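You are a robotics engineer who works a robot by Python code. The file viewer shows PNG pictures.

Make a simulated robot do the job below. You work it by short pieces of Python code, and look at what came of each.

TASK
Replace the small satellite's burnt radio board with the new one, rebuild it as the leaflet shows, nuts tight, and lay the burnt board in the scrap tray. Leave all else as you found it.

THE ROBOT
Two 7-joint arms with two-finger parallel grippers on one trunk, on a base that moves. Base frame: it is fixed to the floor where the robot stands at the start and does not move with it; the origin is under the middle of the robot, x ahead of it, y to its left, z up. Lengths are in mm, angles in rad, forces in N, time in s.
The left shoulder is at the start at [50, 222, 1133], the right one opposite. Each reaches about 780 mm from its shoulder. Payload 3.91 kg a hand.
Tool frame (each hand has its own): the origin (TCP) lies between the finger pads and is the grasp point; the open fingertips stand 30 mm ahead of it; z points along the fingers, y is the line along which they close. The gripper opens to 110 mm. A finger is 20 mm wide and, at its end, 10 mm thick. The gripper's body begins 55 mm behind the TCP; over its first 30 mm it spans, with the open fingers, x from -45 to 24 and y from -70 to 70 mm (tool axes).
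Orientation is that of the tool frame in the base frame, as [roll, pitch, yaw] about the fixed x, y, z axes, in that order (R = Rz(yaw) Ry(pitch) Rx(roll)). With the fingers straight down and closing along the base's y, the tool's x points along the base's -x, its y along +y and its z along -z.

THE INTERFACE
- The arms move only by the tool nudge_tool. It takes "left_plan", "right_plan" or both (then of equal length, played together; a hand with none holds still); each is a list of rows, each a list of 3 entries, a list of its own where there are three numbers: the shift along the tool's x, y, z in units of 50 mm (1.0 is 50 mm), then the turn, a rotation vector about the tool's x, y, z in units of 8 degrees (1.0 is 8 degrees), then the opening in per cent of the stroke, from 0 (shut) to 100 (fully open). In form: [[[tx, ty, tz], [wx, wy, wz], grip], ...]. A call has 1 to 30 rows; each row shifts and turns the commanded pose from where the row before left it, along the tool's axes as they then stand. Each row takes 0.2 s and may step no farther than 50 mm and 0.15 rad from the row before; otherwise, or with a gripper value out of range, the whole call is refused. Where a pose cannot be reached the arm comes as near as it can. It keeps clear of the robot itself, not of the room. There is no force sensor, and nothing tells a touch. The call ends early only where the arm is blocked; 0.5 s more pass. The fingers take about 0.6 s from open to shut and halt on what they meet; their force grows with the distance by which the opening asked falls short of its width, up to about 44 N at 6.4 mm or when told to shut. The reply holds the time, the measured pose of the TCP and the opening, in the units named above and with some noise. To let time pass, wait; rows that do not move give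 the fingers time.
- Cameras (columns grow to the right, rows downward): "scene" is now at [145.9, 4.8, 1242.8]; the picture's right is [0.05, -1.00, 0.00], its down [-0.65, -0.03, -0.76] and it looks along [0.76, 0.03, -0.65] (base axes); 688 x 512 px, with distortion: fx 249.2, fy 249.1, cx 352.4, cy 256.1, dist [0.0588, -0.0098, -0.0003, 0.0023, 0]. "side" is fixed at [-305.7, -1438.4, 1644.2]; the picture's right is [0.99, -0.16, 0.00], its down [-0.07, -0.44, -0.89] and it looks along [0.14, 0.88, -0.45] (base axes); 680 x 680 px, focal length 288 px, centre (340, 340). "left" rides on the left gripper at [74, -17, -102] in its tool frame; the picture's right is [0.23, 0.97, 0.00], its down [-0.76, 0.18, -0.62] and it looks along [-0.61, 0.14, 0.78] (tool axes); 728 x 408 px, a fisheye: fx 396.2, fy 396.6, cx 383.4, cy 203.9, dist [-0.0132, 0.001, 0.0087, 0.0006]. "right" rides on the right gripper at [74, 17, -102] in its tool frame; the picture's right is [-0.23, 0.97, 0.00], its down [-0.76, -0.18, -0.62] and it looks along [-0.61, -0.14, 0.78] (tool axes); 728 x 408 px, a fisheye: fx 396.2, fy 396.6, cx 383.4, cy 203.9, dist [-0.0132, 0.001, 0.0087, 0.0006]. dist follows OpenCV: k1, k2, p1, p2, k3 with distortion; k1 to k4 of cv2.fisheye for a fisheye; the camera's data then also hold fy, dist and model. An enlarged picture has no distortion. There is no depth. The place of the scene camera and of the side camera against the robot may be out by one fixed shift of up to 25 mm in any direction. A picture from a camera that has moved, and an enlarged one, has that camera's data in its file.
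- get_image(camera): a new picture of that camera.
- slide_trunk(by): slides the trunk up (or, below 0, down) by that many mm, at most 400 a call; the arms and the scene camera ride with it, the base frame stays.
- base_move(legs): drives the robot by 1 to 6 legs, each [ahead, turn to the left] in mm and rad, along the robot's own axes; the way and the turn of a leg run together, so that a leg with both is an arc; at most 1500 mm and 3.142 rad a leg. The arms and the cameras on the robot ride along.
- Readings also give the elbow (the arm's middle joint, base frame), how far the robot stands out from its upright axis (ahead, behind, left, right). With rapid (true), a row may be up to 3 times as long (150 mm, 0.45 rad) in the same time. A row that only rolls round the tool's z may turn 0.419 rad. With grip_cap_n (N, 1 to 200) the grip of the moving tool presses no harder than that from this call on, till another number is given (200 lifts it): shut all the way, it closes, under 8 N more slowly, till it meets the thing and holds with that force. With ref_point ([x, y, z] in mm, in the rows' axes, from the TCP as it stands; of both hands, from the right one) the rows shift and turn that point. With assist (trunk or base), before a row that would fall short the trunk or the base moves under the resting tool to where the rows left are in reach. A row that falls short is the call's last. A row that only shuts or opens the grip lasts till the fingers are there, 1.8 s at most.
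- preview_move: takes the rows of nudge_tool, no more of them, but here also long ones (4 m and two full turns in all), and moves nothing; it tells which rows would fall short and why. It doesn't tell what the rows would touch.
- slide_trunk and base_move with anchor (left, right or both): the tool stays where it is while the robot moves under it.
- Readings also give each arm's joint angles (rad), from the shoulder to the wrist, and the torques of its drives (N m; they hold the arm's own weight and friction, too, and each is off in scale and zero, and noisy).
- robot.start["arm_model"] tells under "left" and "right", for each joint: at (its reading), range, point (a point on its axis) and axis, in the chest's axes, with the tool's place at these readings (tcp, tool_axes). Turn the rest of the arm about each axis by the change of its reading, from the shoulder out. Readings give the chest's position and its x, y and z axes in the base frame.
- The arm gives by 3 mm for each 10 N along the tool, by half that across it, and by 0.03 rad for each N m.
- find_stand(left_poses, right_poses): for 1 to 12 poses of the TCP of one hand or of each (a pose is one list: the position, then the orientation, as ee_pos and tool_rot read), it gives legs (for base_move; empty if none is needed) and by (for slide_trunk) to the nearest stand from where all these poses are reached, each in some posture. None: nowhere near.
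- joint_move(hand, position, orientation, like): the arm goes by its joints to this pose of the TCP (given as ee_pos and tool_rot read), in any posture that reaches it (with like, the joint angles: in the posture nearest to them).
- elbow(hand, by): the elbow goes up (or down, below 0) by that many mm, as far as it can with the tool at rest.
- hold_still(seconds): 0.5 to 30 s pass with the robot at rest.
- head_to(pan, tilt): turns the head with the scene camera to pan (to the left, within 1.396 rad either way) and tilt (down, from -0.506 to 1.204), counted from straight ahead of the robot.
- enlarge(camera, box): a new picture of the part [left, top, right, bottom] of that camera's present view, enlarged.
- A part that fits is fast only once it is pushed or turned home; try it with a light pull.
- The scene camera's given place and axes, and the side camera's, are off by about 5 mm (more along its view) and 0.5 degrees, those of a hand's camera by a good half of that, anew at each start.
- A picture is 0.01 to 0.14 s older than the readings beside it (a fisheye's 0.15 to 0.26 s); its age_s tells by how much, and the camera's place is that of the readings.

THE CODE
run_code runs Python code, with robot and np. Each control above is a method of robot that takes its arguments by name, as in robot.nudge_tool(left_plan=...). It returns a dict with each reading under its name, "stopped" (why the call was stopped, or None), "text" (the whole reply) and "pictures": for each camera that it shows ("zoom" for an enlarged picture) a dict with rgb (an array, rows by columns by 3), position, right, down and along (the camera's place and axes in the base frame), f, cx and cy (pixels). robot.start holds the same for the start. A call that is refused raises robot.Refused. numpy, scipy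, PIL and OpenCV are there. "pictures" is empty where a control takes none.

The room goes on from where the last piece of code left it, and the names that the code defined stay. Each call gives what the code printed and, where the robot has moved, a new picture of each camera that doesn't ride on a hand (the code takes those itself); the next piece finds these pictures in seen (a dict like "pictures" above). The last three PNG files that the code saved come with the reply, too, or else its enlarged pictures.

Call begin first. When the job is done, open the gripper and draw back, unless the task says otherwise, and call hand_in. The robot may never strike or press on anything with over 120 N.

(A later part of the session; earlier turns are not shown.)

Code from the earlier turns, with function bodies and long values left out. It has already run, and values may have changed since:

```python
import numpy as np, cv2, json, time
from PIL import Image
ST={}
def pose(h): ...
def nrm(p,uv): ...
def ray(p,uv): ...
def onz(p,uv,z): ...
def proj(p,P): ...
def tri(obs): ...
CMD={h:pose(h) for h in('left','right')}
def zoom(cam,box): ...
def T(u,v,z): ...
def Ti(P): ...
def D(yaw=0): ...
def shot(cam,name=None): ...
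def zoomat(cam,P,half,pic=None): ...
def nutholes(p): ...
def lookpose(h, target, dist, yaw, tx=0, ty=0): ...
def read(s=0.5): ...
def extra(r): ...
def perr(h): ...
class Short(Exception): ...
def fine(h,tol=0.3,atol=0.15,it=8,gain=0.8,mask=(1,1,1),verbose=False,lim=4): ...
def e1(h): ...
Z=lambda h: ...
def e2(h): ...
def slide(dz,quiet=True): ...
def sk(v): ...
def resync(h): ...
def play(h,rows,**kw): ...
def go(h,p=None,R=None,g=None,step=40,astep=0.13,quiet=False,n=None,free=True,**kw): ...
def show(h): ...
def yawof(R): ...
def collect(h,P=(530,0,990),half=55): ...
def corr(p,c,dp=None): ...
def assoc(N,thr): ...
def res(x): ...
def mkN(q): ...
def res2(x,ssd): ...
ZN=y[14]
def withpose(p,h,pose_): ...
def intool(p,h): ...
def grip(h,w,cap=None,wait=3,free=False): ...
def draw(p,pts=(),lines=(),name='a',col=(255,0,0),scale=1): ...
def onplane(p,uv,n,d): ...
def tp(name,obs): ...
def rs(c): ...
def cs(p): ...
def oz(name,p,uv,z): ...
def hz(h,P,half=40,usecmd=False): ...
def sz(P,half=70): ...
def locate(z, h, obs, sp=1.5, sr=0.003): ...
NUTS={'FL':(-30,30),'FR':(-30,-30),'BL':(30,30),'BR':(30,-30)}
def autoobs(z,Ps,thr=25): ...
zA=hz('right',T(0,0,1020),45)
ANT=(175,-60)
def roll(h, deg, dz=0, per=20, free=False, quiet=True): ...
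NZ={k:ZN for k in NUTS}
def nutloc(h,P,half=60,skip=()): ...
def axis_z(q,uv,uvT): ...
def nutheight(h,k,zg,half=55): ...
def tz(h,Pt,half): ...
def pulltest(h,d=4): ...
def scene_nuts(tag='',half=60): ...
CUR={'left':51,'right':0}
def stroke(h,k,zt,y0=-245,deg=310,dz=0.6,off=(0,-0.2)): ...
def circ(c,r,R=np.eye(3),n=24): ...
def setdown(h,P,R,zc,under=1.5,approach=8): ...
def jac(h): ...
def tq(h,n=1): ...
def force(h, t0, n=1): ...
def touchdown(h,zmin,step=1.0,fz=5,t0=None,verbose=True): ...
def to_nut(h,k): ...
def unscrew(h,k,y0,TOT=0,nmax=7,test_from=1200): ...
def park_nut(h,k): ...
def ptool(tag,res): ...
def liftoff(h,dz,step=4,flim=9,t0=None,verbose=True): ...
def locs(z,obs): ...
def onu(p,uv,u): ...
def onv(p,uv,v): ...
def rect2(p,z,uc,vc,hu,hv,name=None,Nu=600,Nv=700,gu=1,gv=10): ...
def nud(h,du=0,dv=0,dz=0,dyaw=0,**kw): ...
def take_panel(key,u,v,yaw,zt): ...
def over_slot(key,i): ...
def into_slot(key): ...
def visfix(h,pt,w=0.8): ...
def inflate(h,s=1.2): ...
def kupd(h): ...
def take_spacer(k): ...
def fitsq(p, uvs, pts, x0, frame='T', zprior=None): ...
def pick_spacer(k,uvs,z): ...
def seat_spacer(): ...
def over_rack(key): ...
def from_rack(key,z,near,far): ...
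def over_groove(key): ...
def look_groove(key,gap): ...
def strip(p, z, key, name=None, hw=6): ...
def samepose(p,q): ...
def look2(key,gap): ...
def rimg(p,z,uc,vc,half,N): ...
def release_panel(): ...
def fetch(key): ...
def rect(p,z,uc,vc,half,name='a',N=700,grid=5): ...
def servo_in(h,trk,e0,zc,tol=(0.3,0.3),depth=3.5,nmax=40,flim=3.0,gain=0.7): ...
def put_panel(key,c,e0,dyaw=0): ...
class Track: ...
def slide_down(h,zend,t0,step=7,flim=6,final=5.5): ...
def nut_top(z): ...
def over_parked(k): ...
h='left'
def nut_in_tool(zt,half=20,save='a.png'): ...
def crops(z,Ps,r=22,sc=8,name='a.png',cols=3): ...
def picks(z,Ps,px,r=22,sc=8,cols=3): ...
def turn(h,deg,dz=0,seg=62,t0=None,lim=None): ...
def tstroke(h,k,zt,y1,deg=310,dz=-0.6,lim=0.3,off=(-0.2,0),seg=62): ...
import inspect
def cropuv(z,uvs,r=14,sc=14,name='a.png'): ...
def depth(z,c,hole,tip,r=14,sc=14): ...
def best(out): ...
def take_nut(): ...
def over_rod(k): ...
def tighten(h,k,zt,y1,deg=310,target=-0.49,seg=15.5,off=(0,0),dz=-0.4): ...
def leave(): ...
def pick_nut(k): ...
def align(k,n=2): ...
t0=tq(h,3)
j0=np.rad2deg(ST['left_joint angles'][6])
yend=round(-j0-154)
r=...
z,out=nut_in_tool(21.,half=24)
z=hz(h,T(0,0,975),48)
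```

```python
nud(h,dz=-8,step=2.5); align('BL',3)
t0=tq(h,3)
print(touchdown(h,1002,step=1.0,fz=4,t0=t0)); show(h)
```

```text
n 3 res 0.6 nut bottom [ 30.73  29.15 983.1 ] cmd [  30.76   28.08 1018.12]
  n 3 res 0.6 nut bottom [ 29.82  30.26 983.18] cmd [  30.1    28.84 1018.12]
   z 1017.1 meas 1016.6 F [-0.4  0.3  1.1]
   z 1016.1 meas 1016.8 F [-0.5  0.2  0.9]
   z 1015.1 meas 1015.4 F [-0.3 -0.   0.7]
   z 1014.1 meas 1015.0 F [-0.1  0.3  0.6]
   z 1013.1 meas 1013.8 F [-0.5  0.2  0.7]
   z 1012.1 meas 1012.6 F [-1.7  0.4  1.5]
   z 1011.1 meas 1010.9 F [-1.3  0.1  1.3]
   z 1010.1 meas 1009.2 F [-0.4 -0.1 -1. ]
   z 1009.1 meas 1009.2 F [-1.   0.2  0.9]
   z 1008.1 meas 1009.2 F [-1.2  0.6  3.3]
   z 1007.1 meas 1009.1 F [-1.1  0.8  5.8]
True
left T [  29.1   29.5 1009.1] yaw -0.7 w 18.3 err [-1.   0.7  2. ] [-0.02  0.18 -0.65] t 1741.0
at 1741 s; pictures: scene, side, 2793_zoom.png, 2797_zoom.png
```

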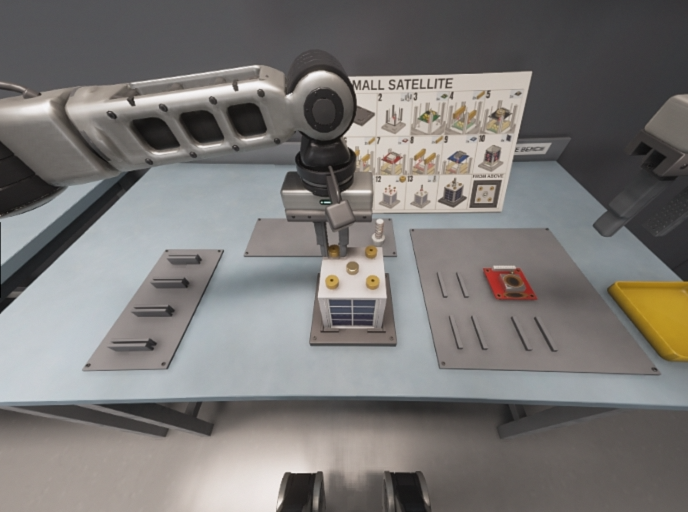

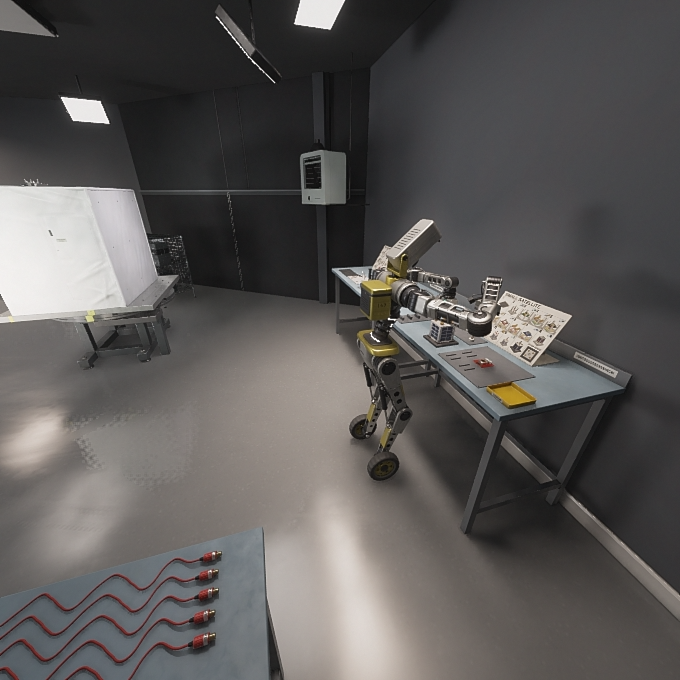

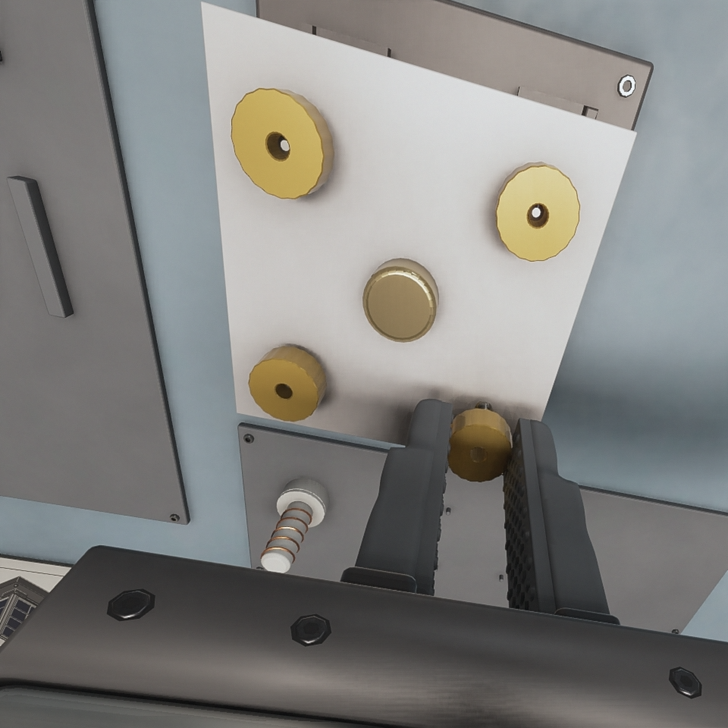

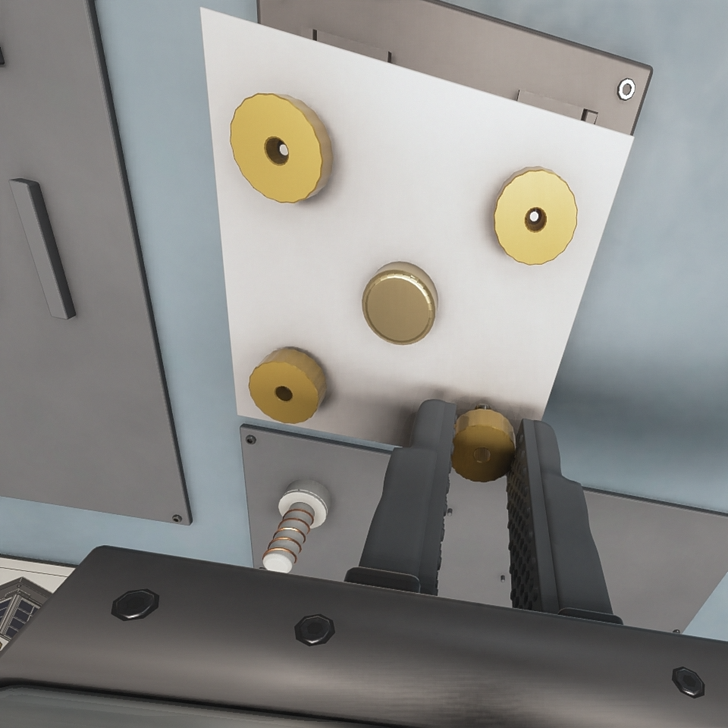

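```python
CUR[h]=0; j0=np.rad2deg(ST['left_joint angles'][6]); yend=round(-j0-154); print(yend)
turn(h,yend,dz=0,t0=t0,seg=84); print(Ti(CMD[h][0]).round(2))
nud(h,dz=1.0)
for zt in (1007.3,1006.7,1006.1):
    r=tstroke(h,'BL',zt,yend+309,seg=104,off=(0,-0.3))
    if r: break
r=tighten(h,'BL',1005.3,yend+309,off=(0,-0.3)); print(r)
if not r: r=tighten(h,'BL',1005.0,yend+309,deg=248,off=(0,-0.3)); print(r)
z,out=nut_in_tool(21.,half=24); print(out)
```

```text
-233
  yaw -78 z 1009.0 err [-0.6  1.   1.9] dyaw -0.3 tq7 -0.24 w 18.3 j7 0.028 [-0.7  3.2  4.6]
  yaw -155 z 1009.4 err [-0.1  1.1  2.3] dyaw -0.2 tq7 -0.23 w 18.3 j7 -1.323 [1.7 0.7 3.7]
  yaw -233 z 1009.3 err [-0.3  0.7  2.2] dyaw -0.3 tq7 -0.26 w 18.3 j7 -2.677 [1.2 0.2 4.4]
[  30.1    28.84 1007.12]
stroke: w 18.6 F [ 1.   0.  -0.5] z 1006.8
  yaw -27 z 1006.0 err [-0.2 -1.4 -1. ] dyaw -0.7 tq7 -0.17 w 18.6 j7 0.902 [ 1.3 -2.2 -2.3]
  yaw -131 z 1006.8 err [-0.5 -0.6 -0. ] dyaw -1.0 tq7 -0.24 w 18.6 j7 -0.904 [-0.1 -3.1 -3. ]
  yaw -234 z 1005.8 err [ 0.1 -0.1 -0.8] dyaw -0.8 tq7 -0.22 w 18.6 j7 -2.704 [-2.2  1.7 -1.4]
stroke: w 18.6 F [ 0.8 -0.1 -0.4] z 1007.1
  yaw -27 z 1007.5 err [-1.  -0.1  0.9] dyaw -0.7 tq7 -0.12 w 18.6 j7 0.902 [ 0.8 -1.3 -0.6]
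  yaw -131 z 1007.3 err [-1.2 -0.1  0.9] dyaw -0.7 tq7 -0.13 w 18.6 j7 -0.901 [-0.3 -0.7 -0.8]
  yaw -234 z 1007.1 err [-1.2  0.2  0.9] dyaw -0.6 tq7 -0.19 w 18.6 j7 -2.702 [-0.  -1.  -0.7]
stroke: w 18.9 F [ 0.4 -0.1  0.1] z 1005.2
  yaw -27 z 1005.0 err [-1.  -0.4 -0.9] dyaw -0.9 tq7 -0.14 w 18.9 j7 0.899 [ 0.2 -1.4 -0.9]
  yaw -131 z 1004.9 err [-0.8  0.  -0.8] dyaw -0.9 tq7 -0.23 w 18.9 j7 -0.904 [-2.3 -1.2 -2.9]
  yaw -234 z 1004.5 err [-0.1  0.2 -1. ] dyaw -1.0 tq7 -0.24 w 18.9 j7 -2.71 [-3.6  0.3 -1.3]
stroke: w 18.4 F [ 0.3 -0.3 -2.5] z 1005.0
  turned 310 tq [-0.22, -0.24, -0.24, -0.22, -0.12, -0.21, -0.24, -0.25, -0.23, -0.24, -0.25, -0.25, -0.18, -0.24, -0.19, -0.24, -0.19, -0.24, -0.29, -0.29] w [18.4] F [-0.6 -2.9 -3.3]
False
stroke: w 18.2 F [-0.3  0.2 -0.4] z 1004.8
  turned 186 tq [-0.31, -0.32, -0.34, -0.36, -0.37, -0.4, -0.41, -0.44, -0.42, -0.47, -0.47, -0.54] w [17.4, 17.5] F [ 0.  -0.2 -0.5]
True
[(array([-57.74,  16.3 ,  21.  ]), 513), (array([ 1.08, -0.32, 21.  ]), 544)]
at 1808 s; pictures: scene, side, a.png
```

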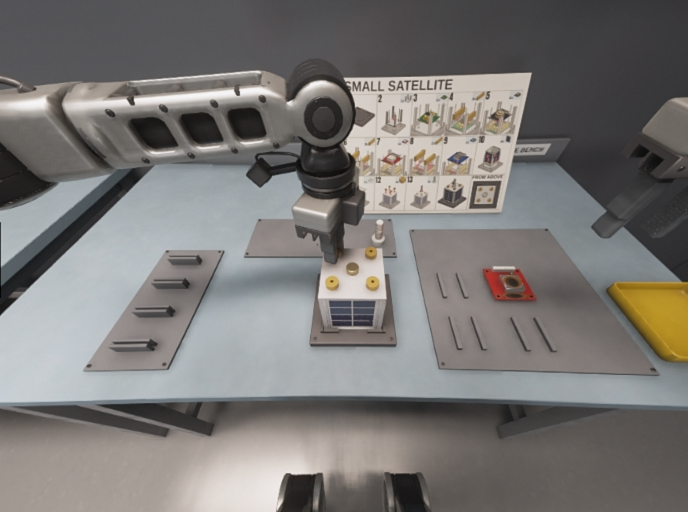

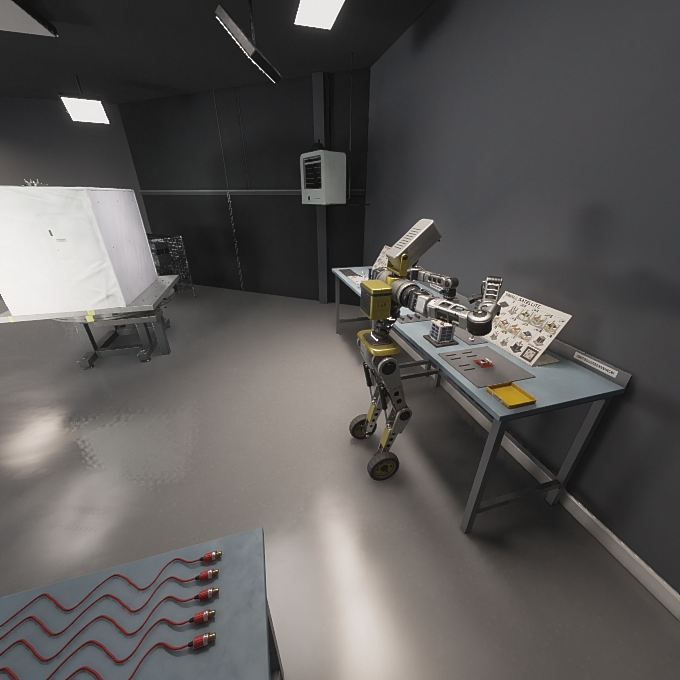

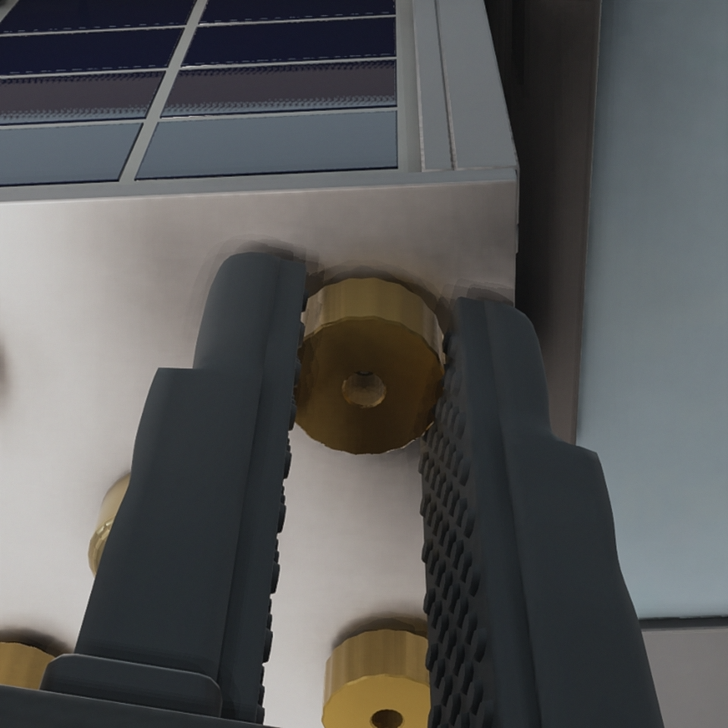

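```python
NZ['BL']=ZN-0.6
leave(); go(h,T(*NUTS['BL'],1060),D(0),step=20,quiet=True); go(h,T(1,30,1088),D(0),g=70,step=20,quiet=True); read(); show(h)
zB=hz(h,T(0,0,984),42); Image.fromarray(zB['rgb']).save('b.png'); print(Ti(zB['position']),zB['f'])
zf=[hz(h,T(*NUTS[k],984),8) for k in ('FL','FR','BL','BR')]
Image.fromarray(np.vstack([np.hstack([cv2.resize(z['rgb'],(560,560)) for z in zf[:2]]),np.hstack([cv2.resize(z['rgb'],(560,560)) for z in zf[2:]])])).save('a.png')
print(nutholes(zB))
```

```text
left T [   1.9   30.  1086.6] yaw -0.7 w 77.1 err [ 0.8  0.1 -1.2] [ 0.26 -0.   -0.71] t 1813.3
[ -75.396   16.241 1189.182] 889.9
[(492.1015625, 523.5703125, 256), (284.875, 478.9375, 32), (546.5429975429976, 276.5995085995086, 407), (261.841796875, 207.349609375, 512)]
at 1813 s; pictures: scene, side, b.png, a.png
```

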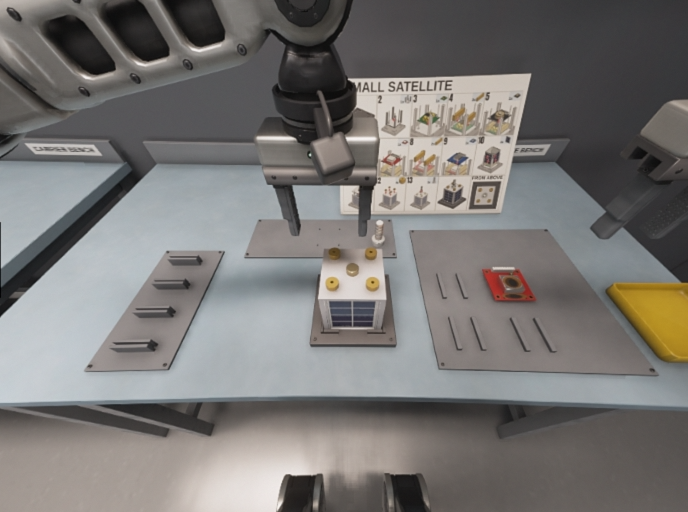

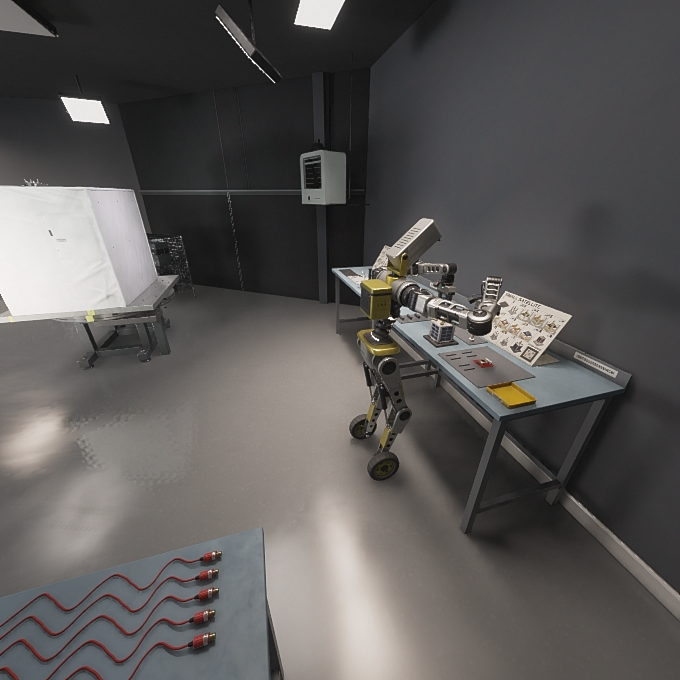

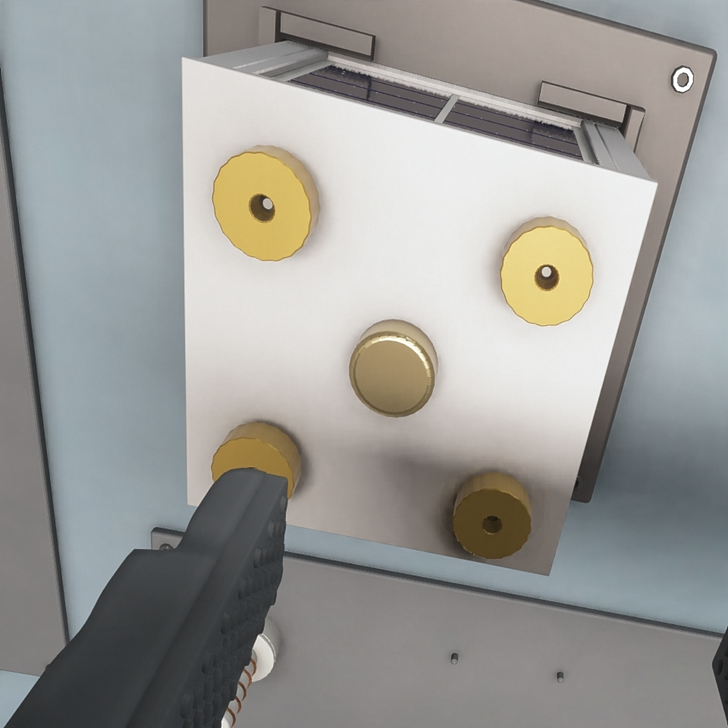

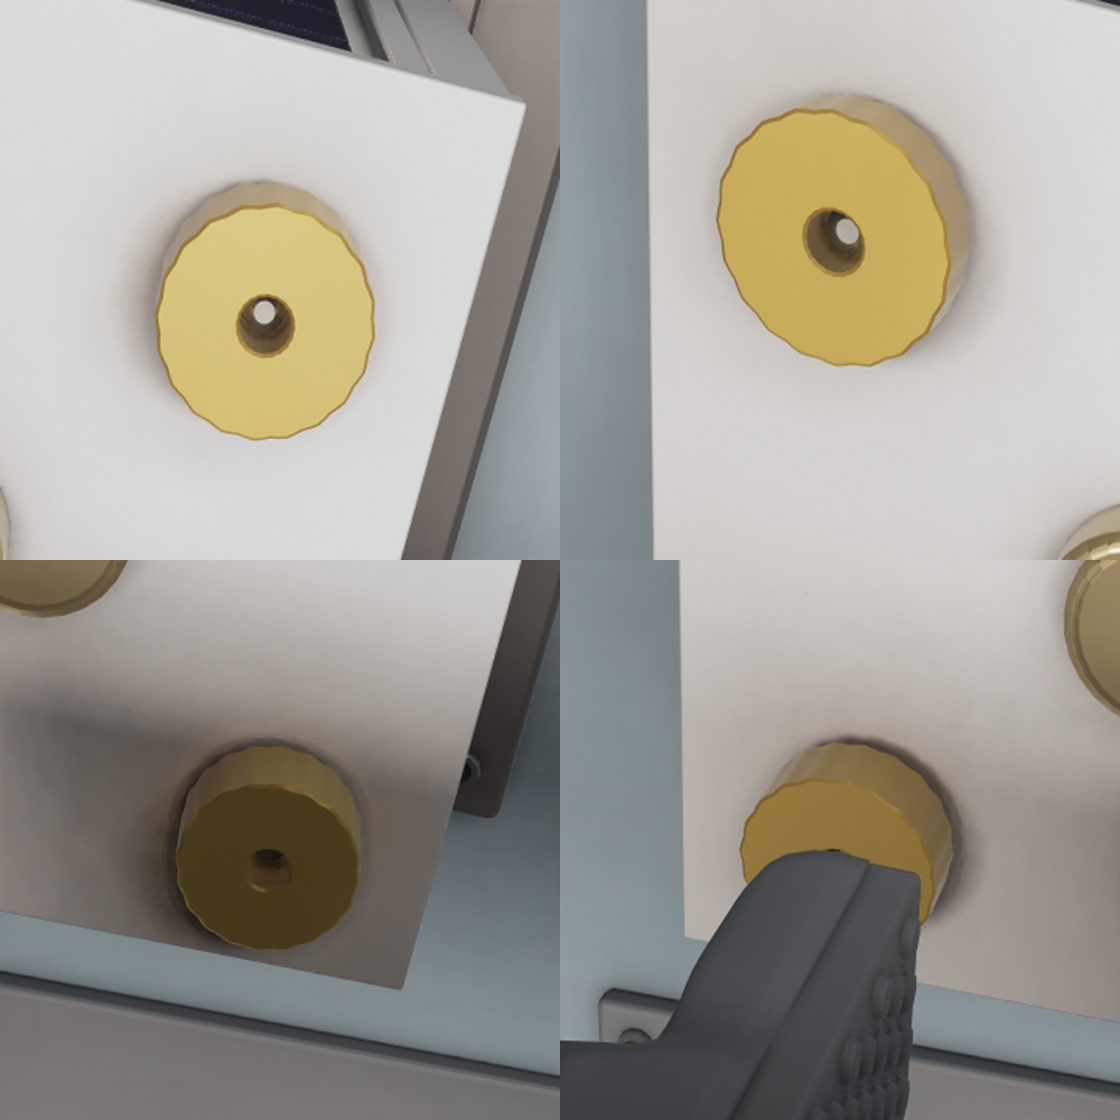

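```python
def tipdepth(z,c,ppm=60,R=4.0,ret=False):
    P0=onz(z,c,ZN); n=int(2*R*ppm); g=(np.arange(n)+.5)/ppm-R
    X,Y=np.meshgrid(g,g); Pw=P0+np.c_[X.ravel(),Y.ravel(),np.zeros(n*n)]
    uv=np.asarray(proj(z,Pw),np.float32).reshape(n,n,2)
    im=cv2.remap(z['rgb'],uv[...,0],uv[...,1],cv2.INTER_CUBIC).astype(np.float32)
    yel=im[...,:2].mean(2)-im[...,2]; r=np.hypot(X,Y)
    out=np.median(yel[(r>3.3)&(r<3.9)]); inn=np.median(yel[r<1.8])
    m=(yel<(out+inn)/2).astype(np.uint8); cs,_=cv2.findContours(m,cv2.RETR_EXTERNAL,cv2.CHAIN_APPROX_NONE); cc=max(cs,key=cv2.contourArea)
    (hx,hy),ax,_=cv2.fitEllipse(cc)
    B=im[...,2].copy(); mm=np.zeros_like(m); cv2.fillPoly(mm,[cc],1); B[mm==0]=0
    t=(B>(np.percentile(B[mm>0],97)+np.median(B[mm>0]))/2).astype(np.uint8); cs,_=cv2.findContours(t,cv2.RETR_EXTERNAL,cv2.CHAIN_APPROX_NONE); c2=max(cs,key=cv2.contourArea)
    (tx,ty),ax2,_=cv2.fitEllipse(c2)
    off=np.array([tx-hx,ty-hy])/ppm; v=z['position']-P0; dirn=v[:2]/np.linalg.norm(v[:2]); tan=np.linalg.norm(v[:2])/v[2]
    d=off@dirn/tan; d=d/(1-d/v[2])
    return 'depth %.2f side %.2f hole %s tip %s tan %.2f'%(d,off@[-dirn[1],dirn[0]],(np.array(ax)/ppm).round(2),(np.array(ax2)/ppm).round(2),tan)
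print('found FL',tipdepth(zA,(461,192))); print('found FR',tipdepth(zA,(245,250)))
print('now FL',tipdepth(zB,(546.5,276.6))); print('now FR',tipdepth(zB,(261.8,207.3)))
print('now FL',tipdepth(zf[0],(265*1.3,326*1.3))); print('now FR',tipdepth(zf[1],(274*1.3,242*1.3)))
```

```text
found FL depth 4.81 side 0.06 hole [4.22 4.63] tip [1.99 2.02] tan 0.22
found FR depth 4.76 side -0.01 hole [4.67 4.88] tip [1.96 2.  ] tan 0.29
now FL depth 4.59 side 0.05 hole [4.41 4.62] tip [1.97 1.99] tan 0.23
now FR depth 4.62 side -0.02 hole [4.79 4.87] tip [1.9  1.96] tan 0.31
now FL depth 4.82 side 0.03 hole [4.67 4.73] tip [1.91 1.94] tan 0.23
now FR depth 4.75 side -0.01 hole [4.8  4.82] tip [1.88 1.93] tan 0.31
at 1813 s; pictures: none, as the robot has not moved
```

```python
def final_pass(k,off=(0,0),target=-0.53):
    go(h,T(*NUTS[k],1040),D(0),g=30/1.1,step=25,quiet=True); go(h,T(*NUTS[k],1022),D(0),step=10,quiet=True); CUR[h]=0
    read(); z=hz(h,T(0,0,975),52); ob=autoobs(z,[T(*NUTS[j],NZ[j]) for j in NUTS],thr=14)
    q,(pt,Rt),e=locate(z,h,ob); d=np.array(NUTS[k])-Ti(pt)[:2]; print(k,'n',len(ob),'res %.1f'%e,'d',d.round(2),'zvis %.1f'%pt[2])
    d=np.clip(d,-1.5,1.5)*0.8
    nud(h,du=d[0],dv=d[1],dz=1005-CMD[h][0][2],step=4); t0=tq(h,2)
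    w=grip(h,0,wait=2); print('  w',w,'F',force(h,t0).round(1)); ts=[]
    for i in range(12):
        roll(h,-10,per=21); CUR[h]-=10; ts.append(ST[h+'_joint torques'][6])
        if len(ts)>=2 and np.mean(ts[-2:])<=target: break
    print('  tq',ts,'w',ST[h+'_gripper_width'])
    t1=tq(h,2); z0=pose(h)[0][2]; nud(h,dz=3,step=1.5); print('  pull F',force(h,t1,2).round(1),'moved %.1f'%(pose(h)[0][2]-z0)); nud(h,dz=-3,step=1.5)
    leave()
for k in ('FL','BR'): final_pass(k)
```

```text
FL n 4 res 0.4 d [-0.08 -1.  ] zvis 1021.6
  w 18.4 F [ 0.1 -0.6  0.3]
  tq [-0.49, -0.51, -0.56] w 18.4
  pull F [-0.2  1.7 -8.2] moved 0.3
BR n 4 res 0.9 d [ 0.83 -0.54] zvis 1022.8
  w 18.7 F [ 0.4 -0.7  0.2]
  tq [-0.51, -0.54, -0.56] w 18.7
  pull F [ 1.  -0.5 -8.3] moved 2.2
at 1837 s; pictures: scene, side, 2906_zoom.png, 2924_zoom.png
```

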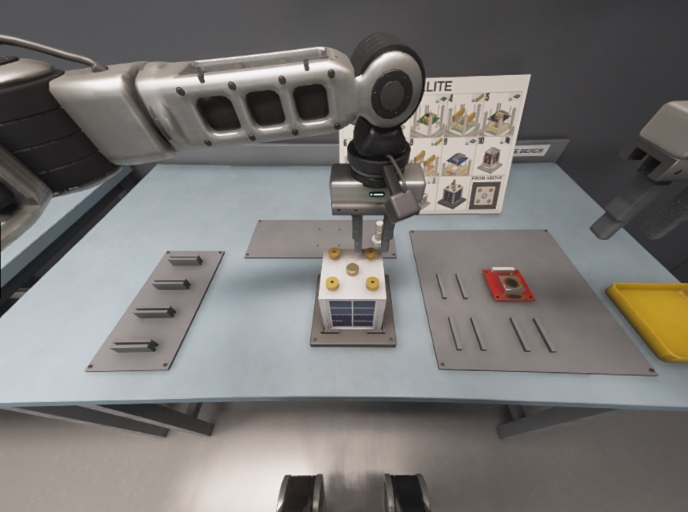

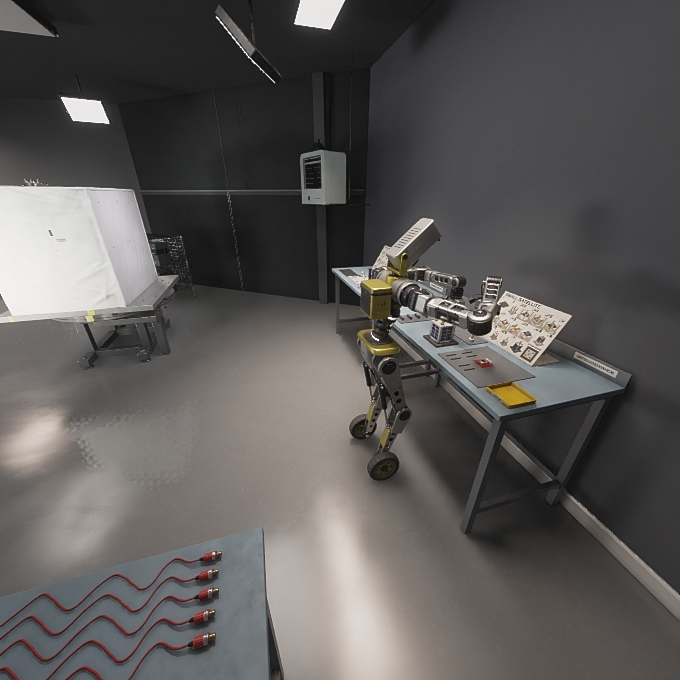

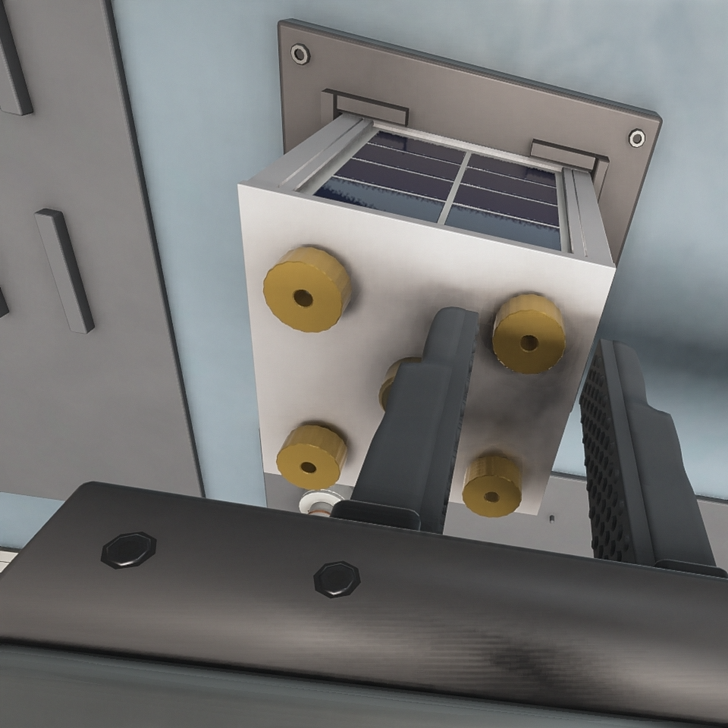

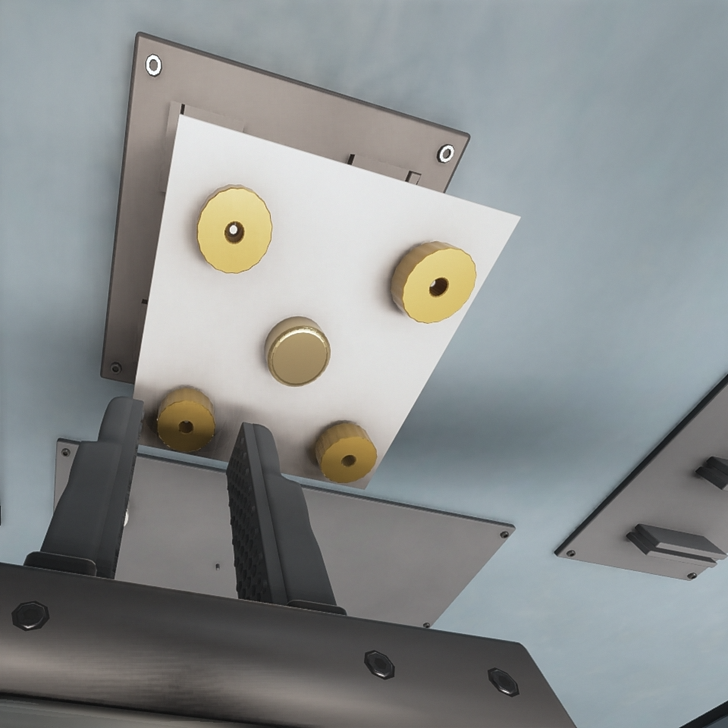

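```python
src=inspect.getsource(final_pass).replace('dz=3,','dz=2,').replace('dz=-3,','dz=-2,'); exec(src)
for k in ('FR','BL'): final_pass(k)
```

```text
FR n 3 res 0.4 d [ 0.61 -0.26] zvis 1021.2
  w 18.1 F [ 0.  -2.8 -0. ]
  tq [-0.38, -0.47, -0.54, -0.57] w 17.5
  pull F [ 0.8 -0.7 -5.4] moved 0.1
BL n 4 res 0.6 d [ 0.32 -1.8 ] zvis 1021.4
  w 18.4 F [ 0.3 -0.1 -0.2]
  tq [-0.26, -0.47, -0.55, -0.59] w 17.6
  pull F [ 0.2 -0.6 -8. ] moved 0.0
at 1860 s; pictures: scene, side, 2943_zoom.png, 2962_zoom.png
```

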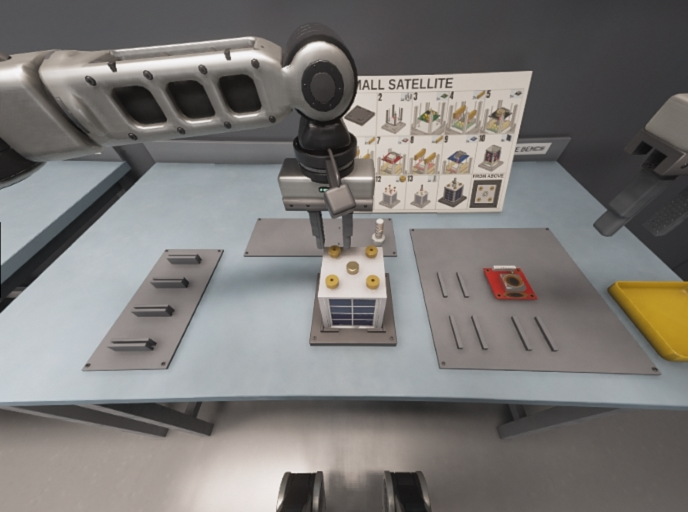

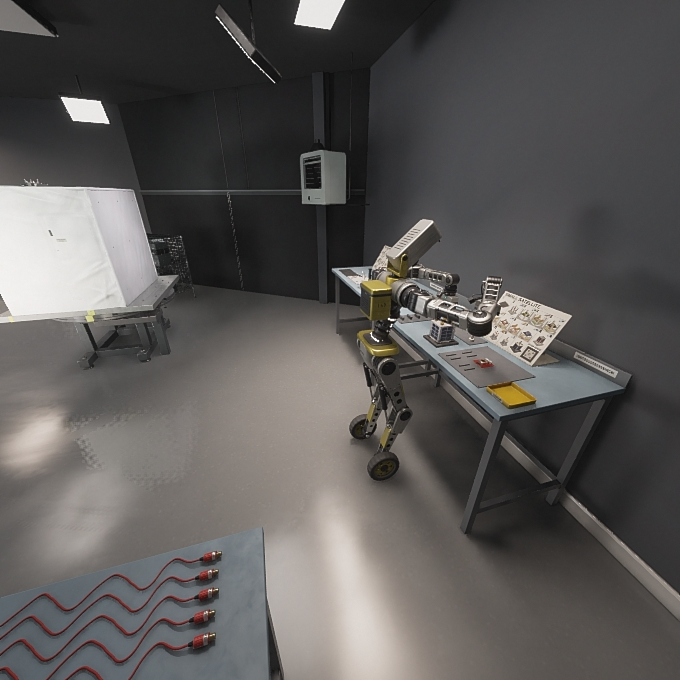

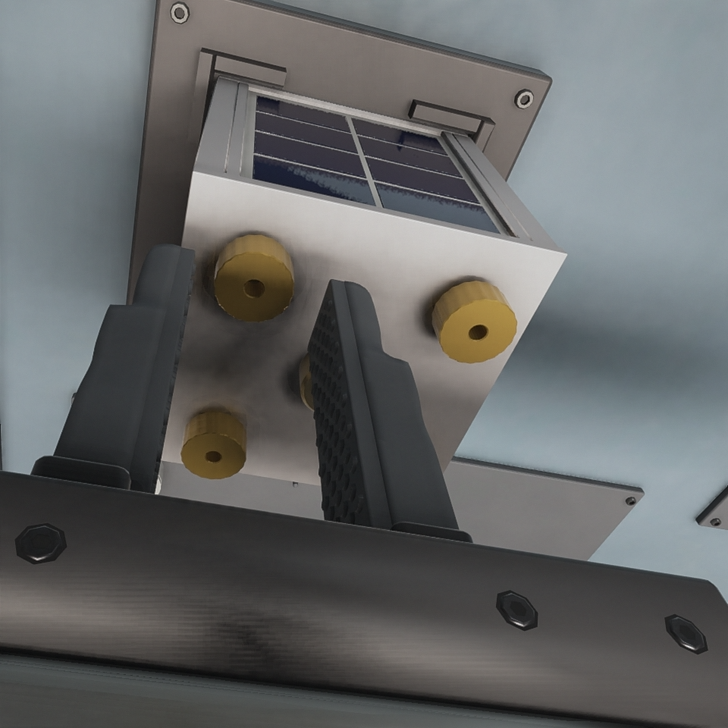

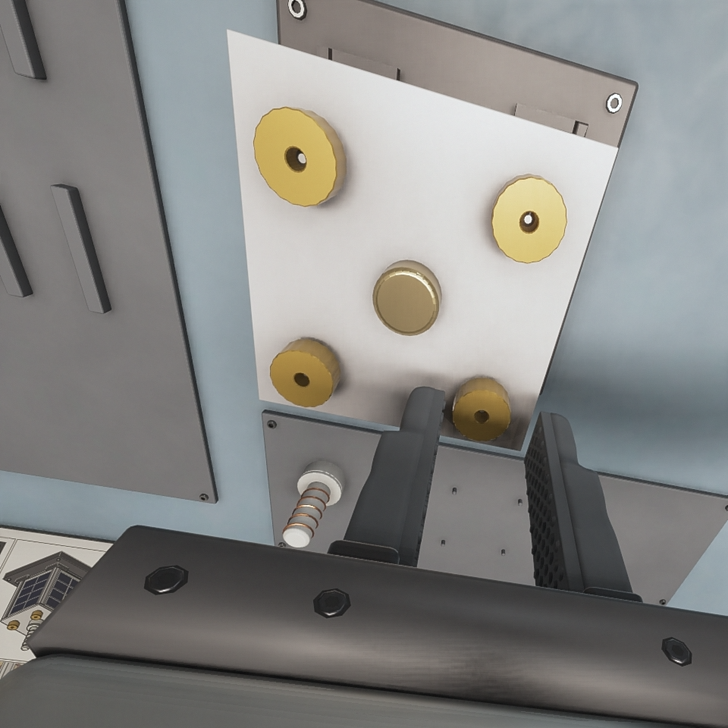

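```python
go(h,T(30,30,1060),D(0),step=20,quiet=True); go(h,T(-20,320,1100),D(0),g=60,step=35)
zl2=zoom('scene',[340,165,510,215]) if False else None
r=robot.enlarge(camera='scene',box=[400,140,510,215]); Image.fromarray(r['pictures']['zoom']['rgb']).save('b.png')
h='right'; inflate(h,1.0); read(); show(h)
go(h,T(120,-120,1080),D(0),g=44/1.1,step=30,quiet=True); go(h,T(*ANT,1060),D(0),step=25,quiet=True); go(h,T(*ANT,965),D(0),step=20,quiet=True); read(); show(h)
z=hz(h,T(*ANT,890),45); Image.fromarray(z['rgb']).save('a.png'); print(proj(z,T(*ANT,918.3))[0],proj(z,T(*ANT,854.3))[0])
```

```text
left T [ -17.9  321.5 1099.1] yaw -0.6 w 65.5 err [ 2.1  1.5 -0.9] [-0.26  0.06 -0.6 ] t 1863.2
right T [ -19.  -318.3 1099.6] yaw 0.0 w 42.9 err [ 1.3  1.2 -0.9] [0.06 0.01 0.05] t 1863.7
right T [174.8 -59.8 964.2] yaw -0.1 w 44.0 err [-0.3  0.4 -0.5] [-0.01 -0.   -0.08] t 1869.0
[380.307 430.356] [376.325 331.421]
at 1869 s; pictures: scene, side, b.png, a.png
```

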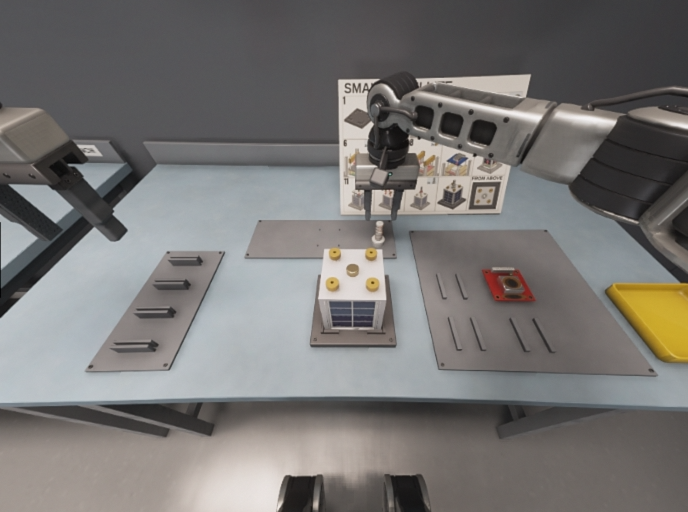

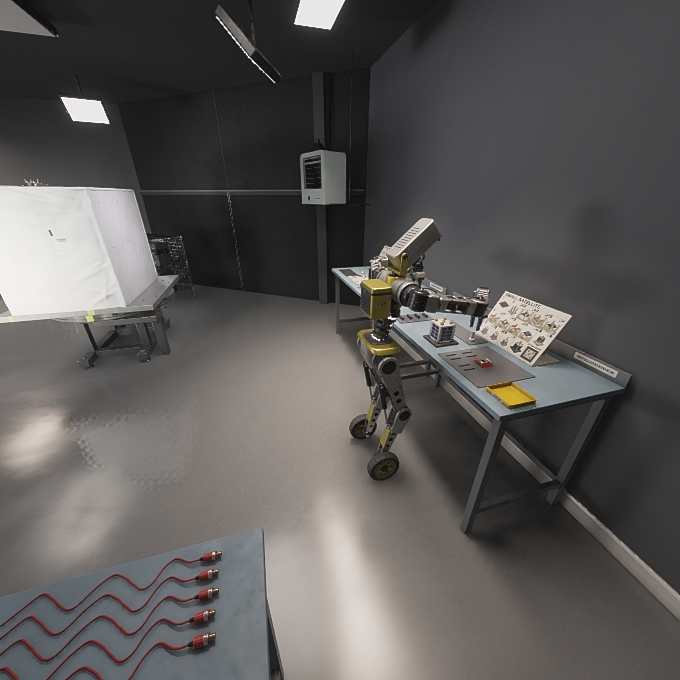

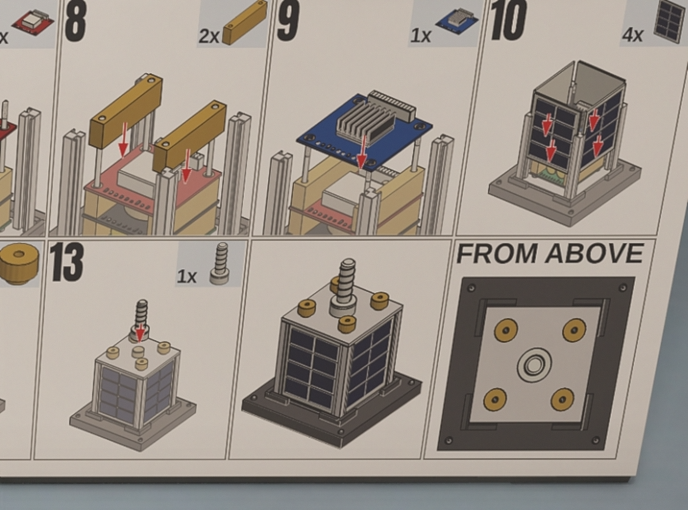

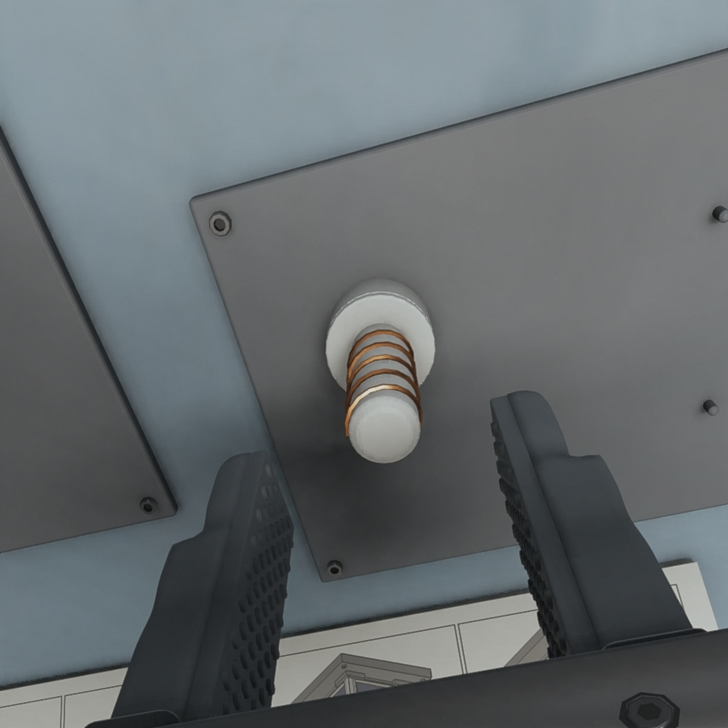

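```python
P=Ti(onz(z,(384,430),918.3)); print(P, Ti(CMD[h][0]), Ti(pose(h)[0]))
go(h,T(P[0],P[1],930),D(0),step=10,quiet=True); go(h,T(P[0],P[1],915.5),D(0),step=5,quiet=True); read(); show(h)
z=tz(h,np.array([0,0,28.]),36); Image.fromarray(z['rgb']).save('a.png')
zt=pose(h)[0][2]-918.3
for zz_,rr in ((zt,8),(zt+64,15),(zt+48,15)): print(zz_,rr,proj(z,np.array([[0,0,zz_],[rr,0,zz_],[0,rr,zz_],[0,-rr,zz_],[-rr,0,zz_]])).round(0).tolist())
```

```text
[175.11  -59.179 918.3  ] [175.095 -60.234 964.717] [174.815 -59.848 964.2  ]
right T [174.5 -58.6 914.8] yaw -0.1 w 44.0 err [-0.5  0.5 -0.5] [-0.02 -0.01 -0.09] t 1871.6
-3.5 8 [[364.0, 477.0], [353.0, 438.0], [411.0, 468.0], [317.0, 486.0], [374.0, 513.0]]
60.5 15 [[357.0, 313.0], [342.0, 250.0], [421.0, 299.0], [294.0, 327.0], [371.0, 370.0]]
44.5 15 [[358.0, 345.0], [342.0, 279.0], [427.0, 330.0], [291.0, 360.0], [373.0, 404.0]]
at 1872 s; pictures: scene, side, a.png
```

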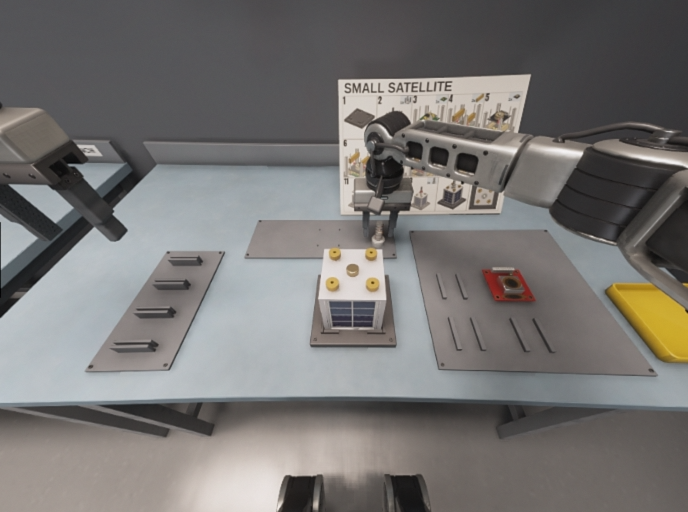

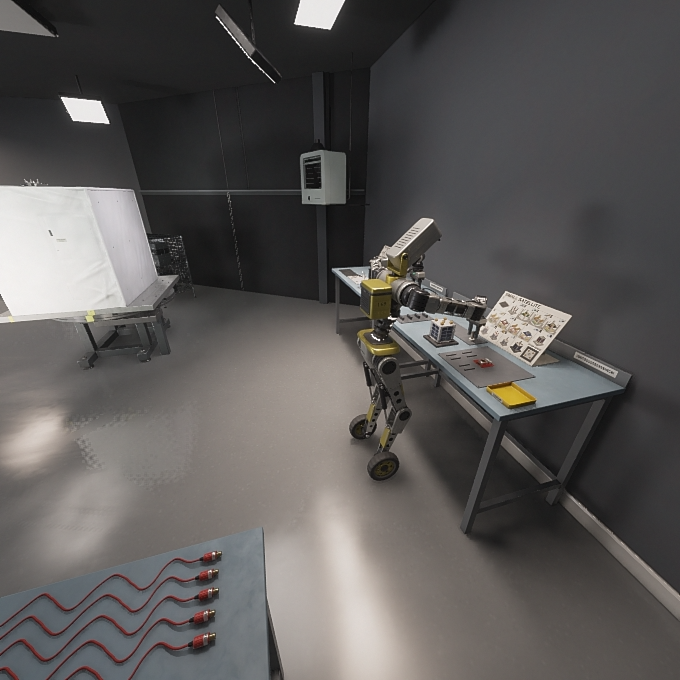

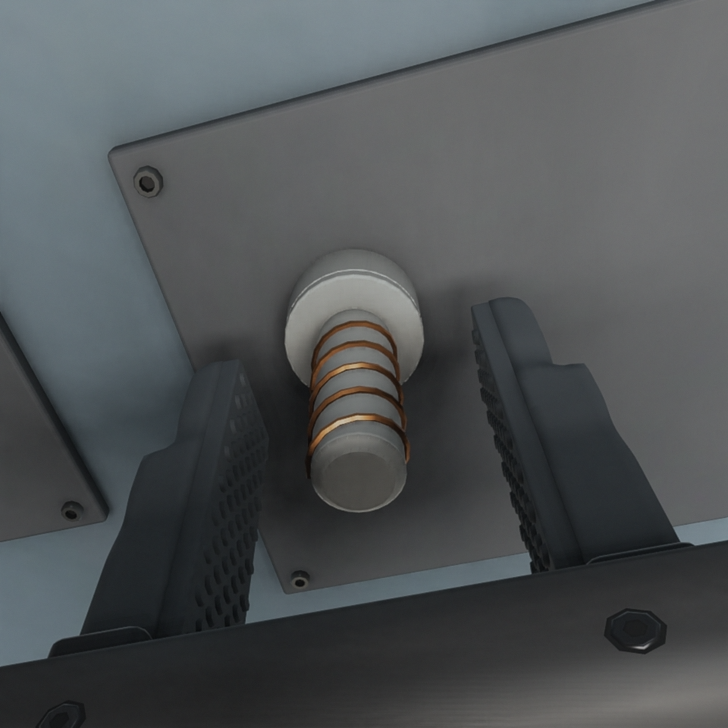

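```python
nud(h,dv=-0.8); print('w',grip(h,0,cap=30,wait=5)); zgrip=pose(h)[0][2]; t0=tq(h,2)
zg=tz(h,np.array([0,0,28.]),36); Image.fromarray(zg['rgb']).save('b.png')
liftoff(h,12,step=4,t0=t0); go(h,T(*ANT,960),D(0),step=10,quiet=True); read(); show(h)
z=tz(h,np.array([0,0,28.]),36); Image.fromarray(z['rgb']).save('a.png'); zH=z
print(zgrip, np.abs(z['position']-zg['position']).max(), z['cx'],zg['cx'],z['cy'],zg['cy'])
```

```text
w 14.9
   z 919.3 err [ 0.7 -0.3  0.3] F [ 0.3  0.1 -0.9]
   z 923.3 err [ 0.3 -0.3 -0.7] F [ 0.3  0.2 -1. ]
   z 927.3 err [-0.1  0.6  0.1] F [ 0.5  0.2 -1.1]
right T [175.6 -60.4 961.7] yaw -0.1 w 14.9 err [ 0.5 -0.3  1.4] [-0.03  0.01 -0.08] t 1878.5
915.4 0.0 345.5 345.5 512.2 512.2
at 1879 s; pictures: scene, side, b.png, a.png
```

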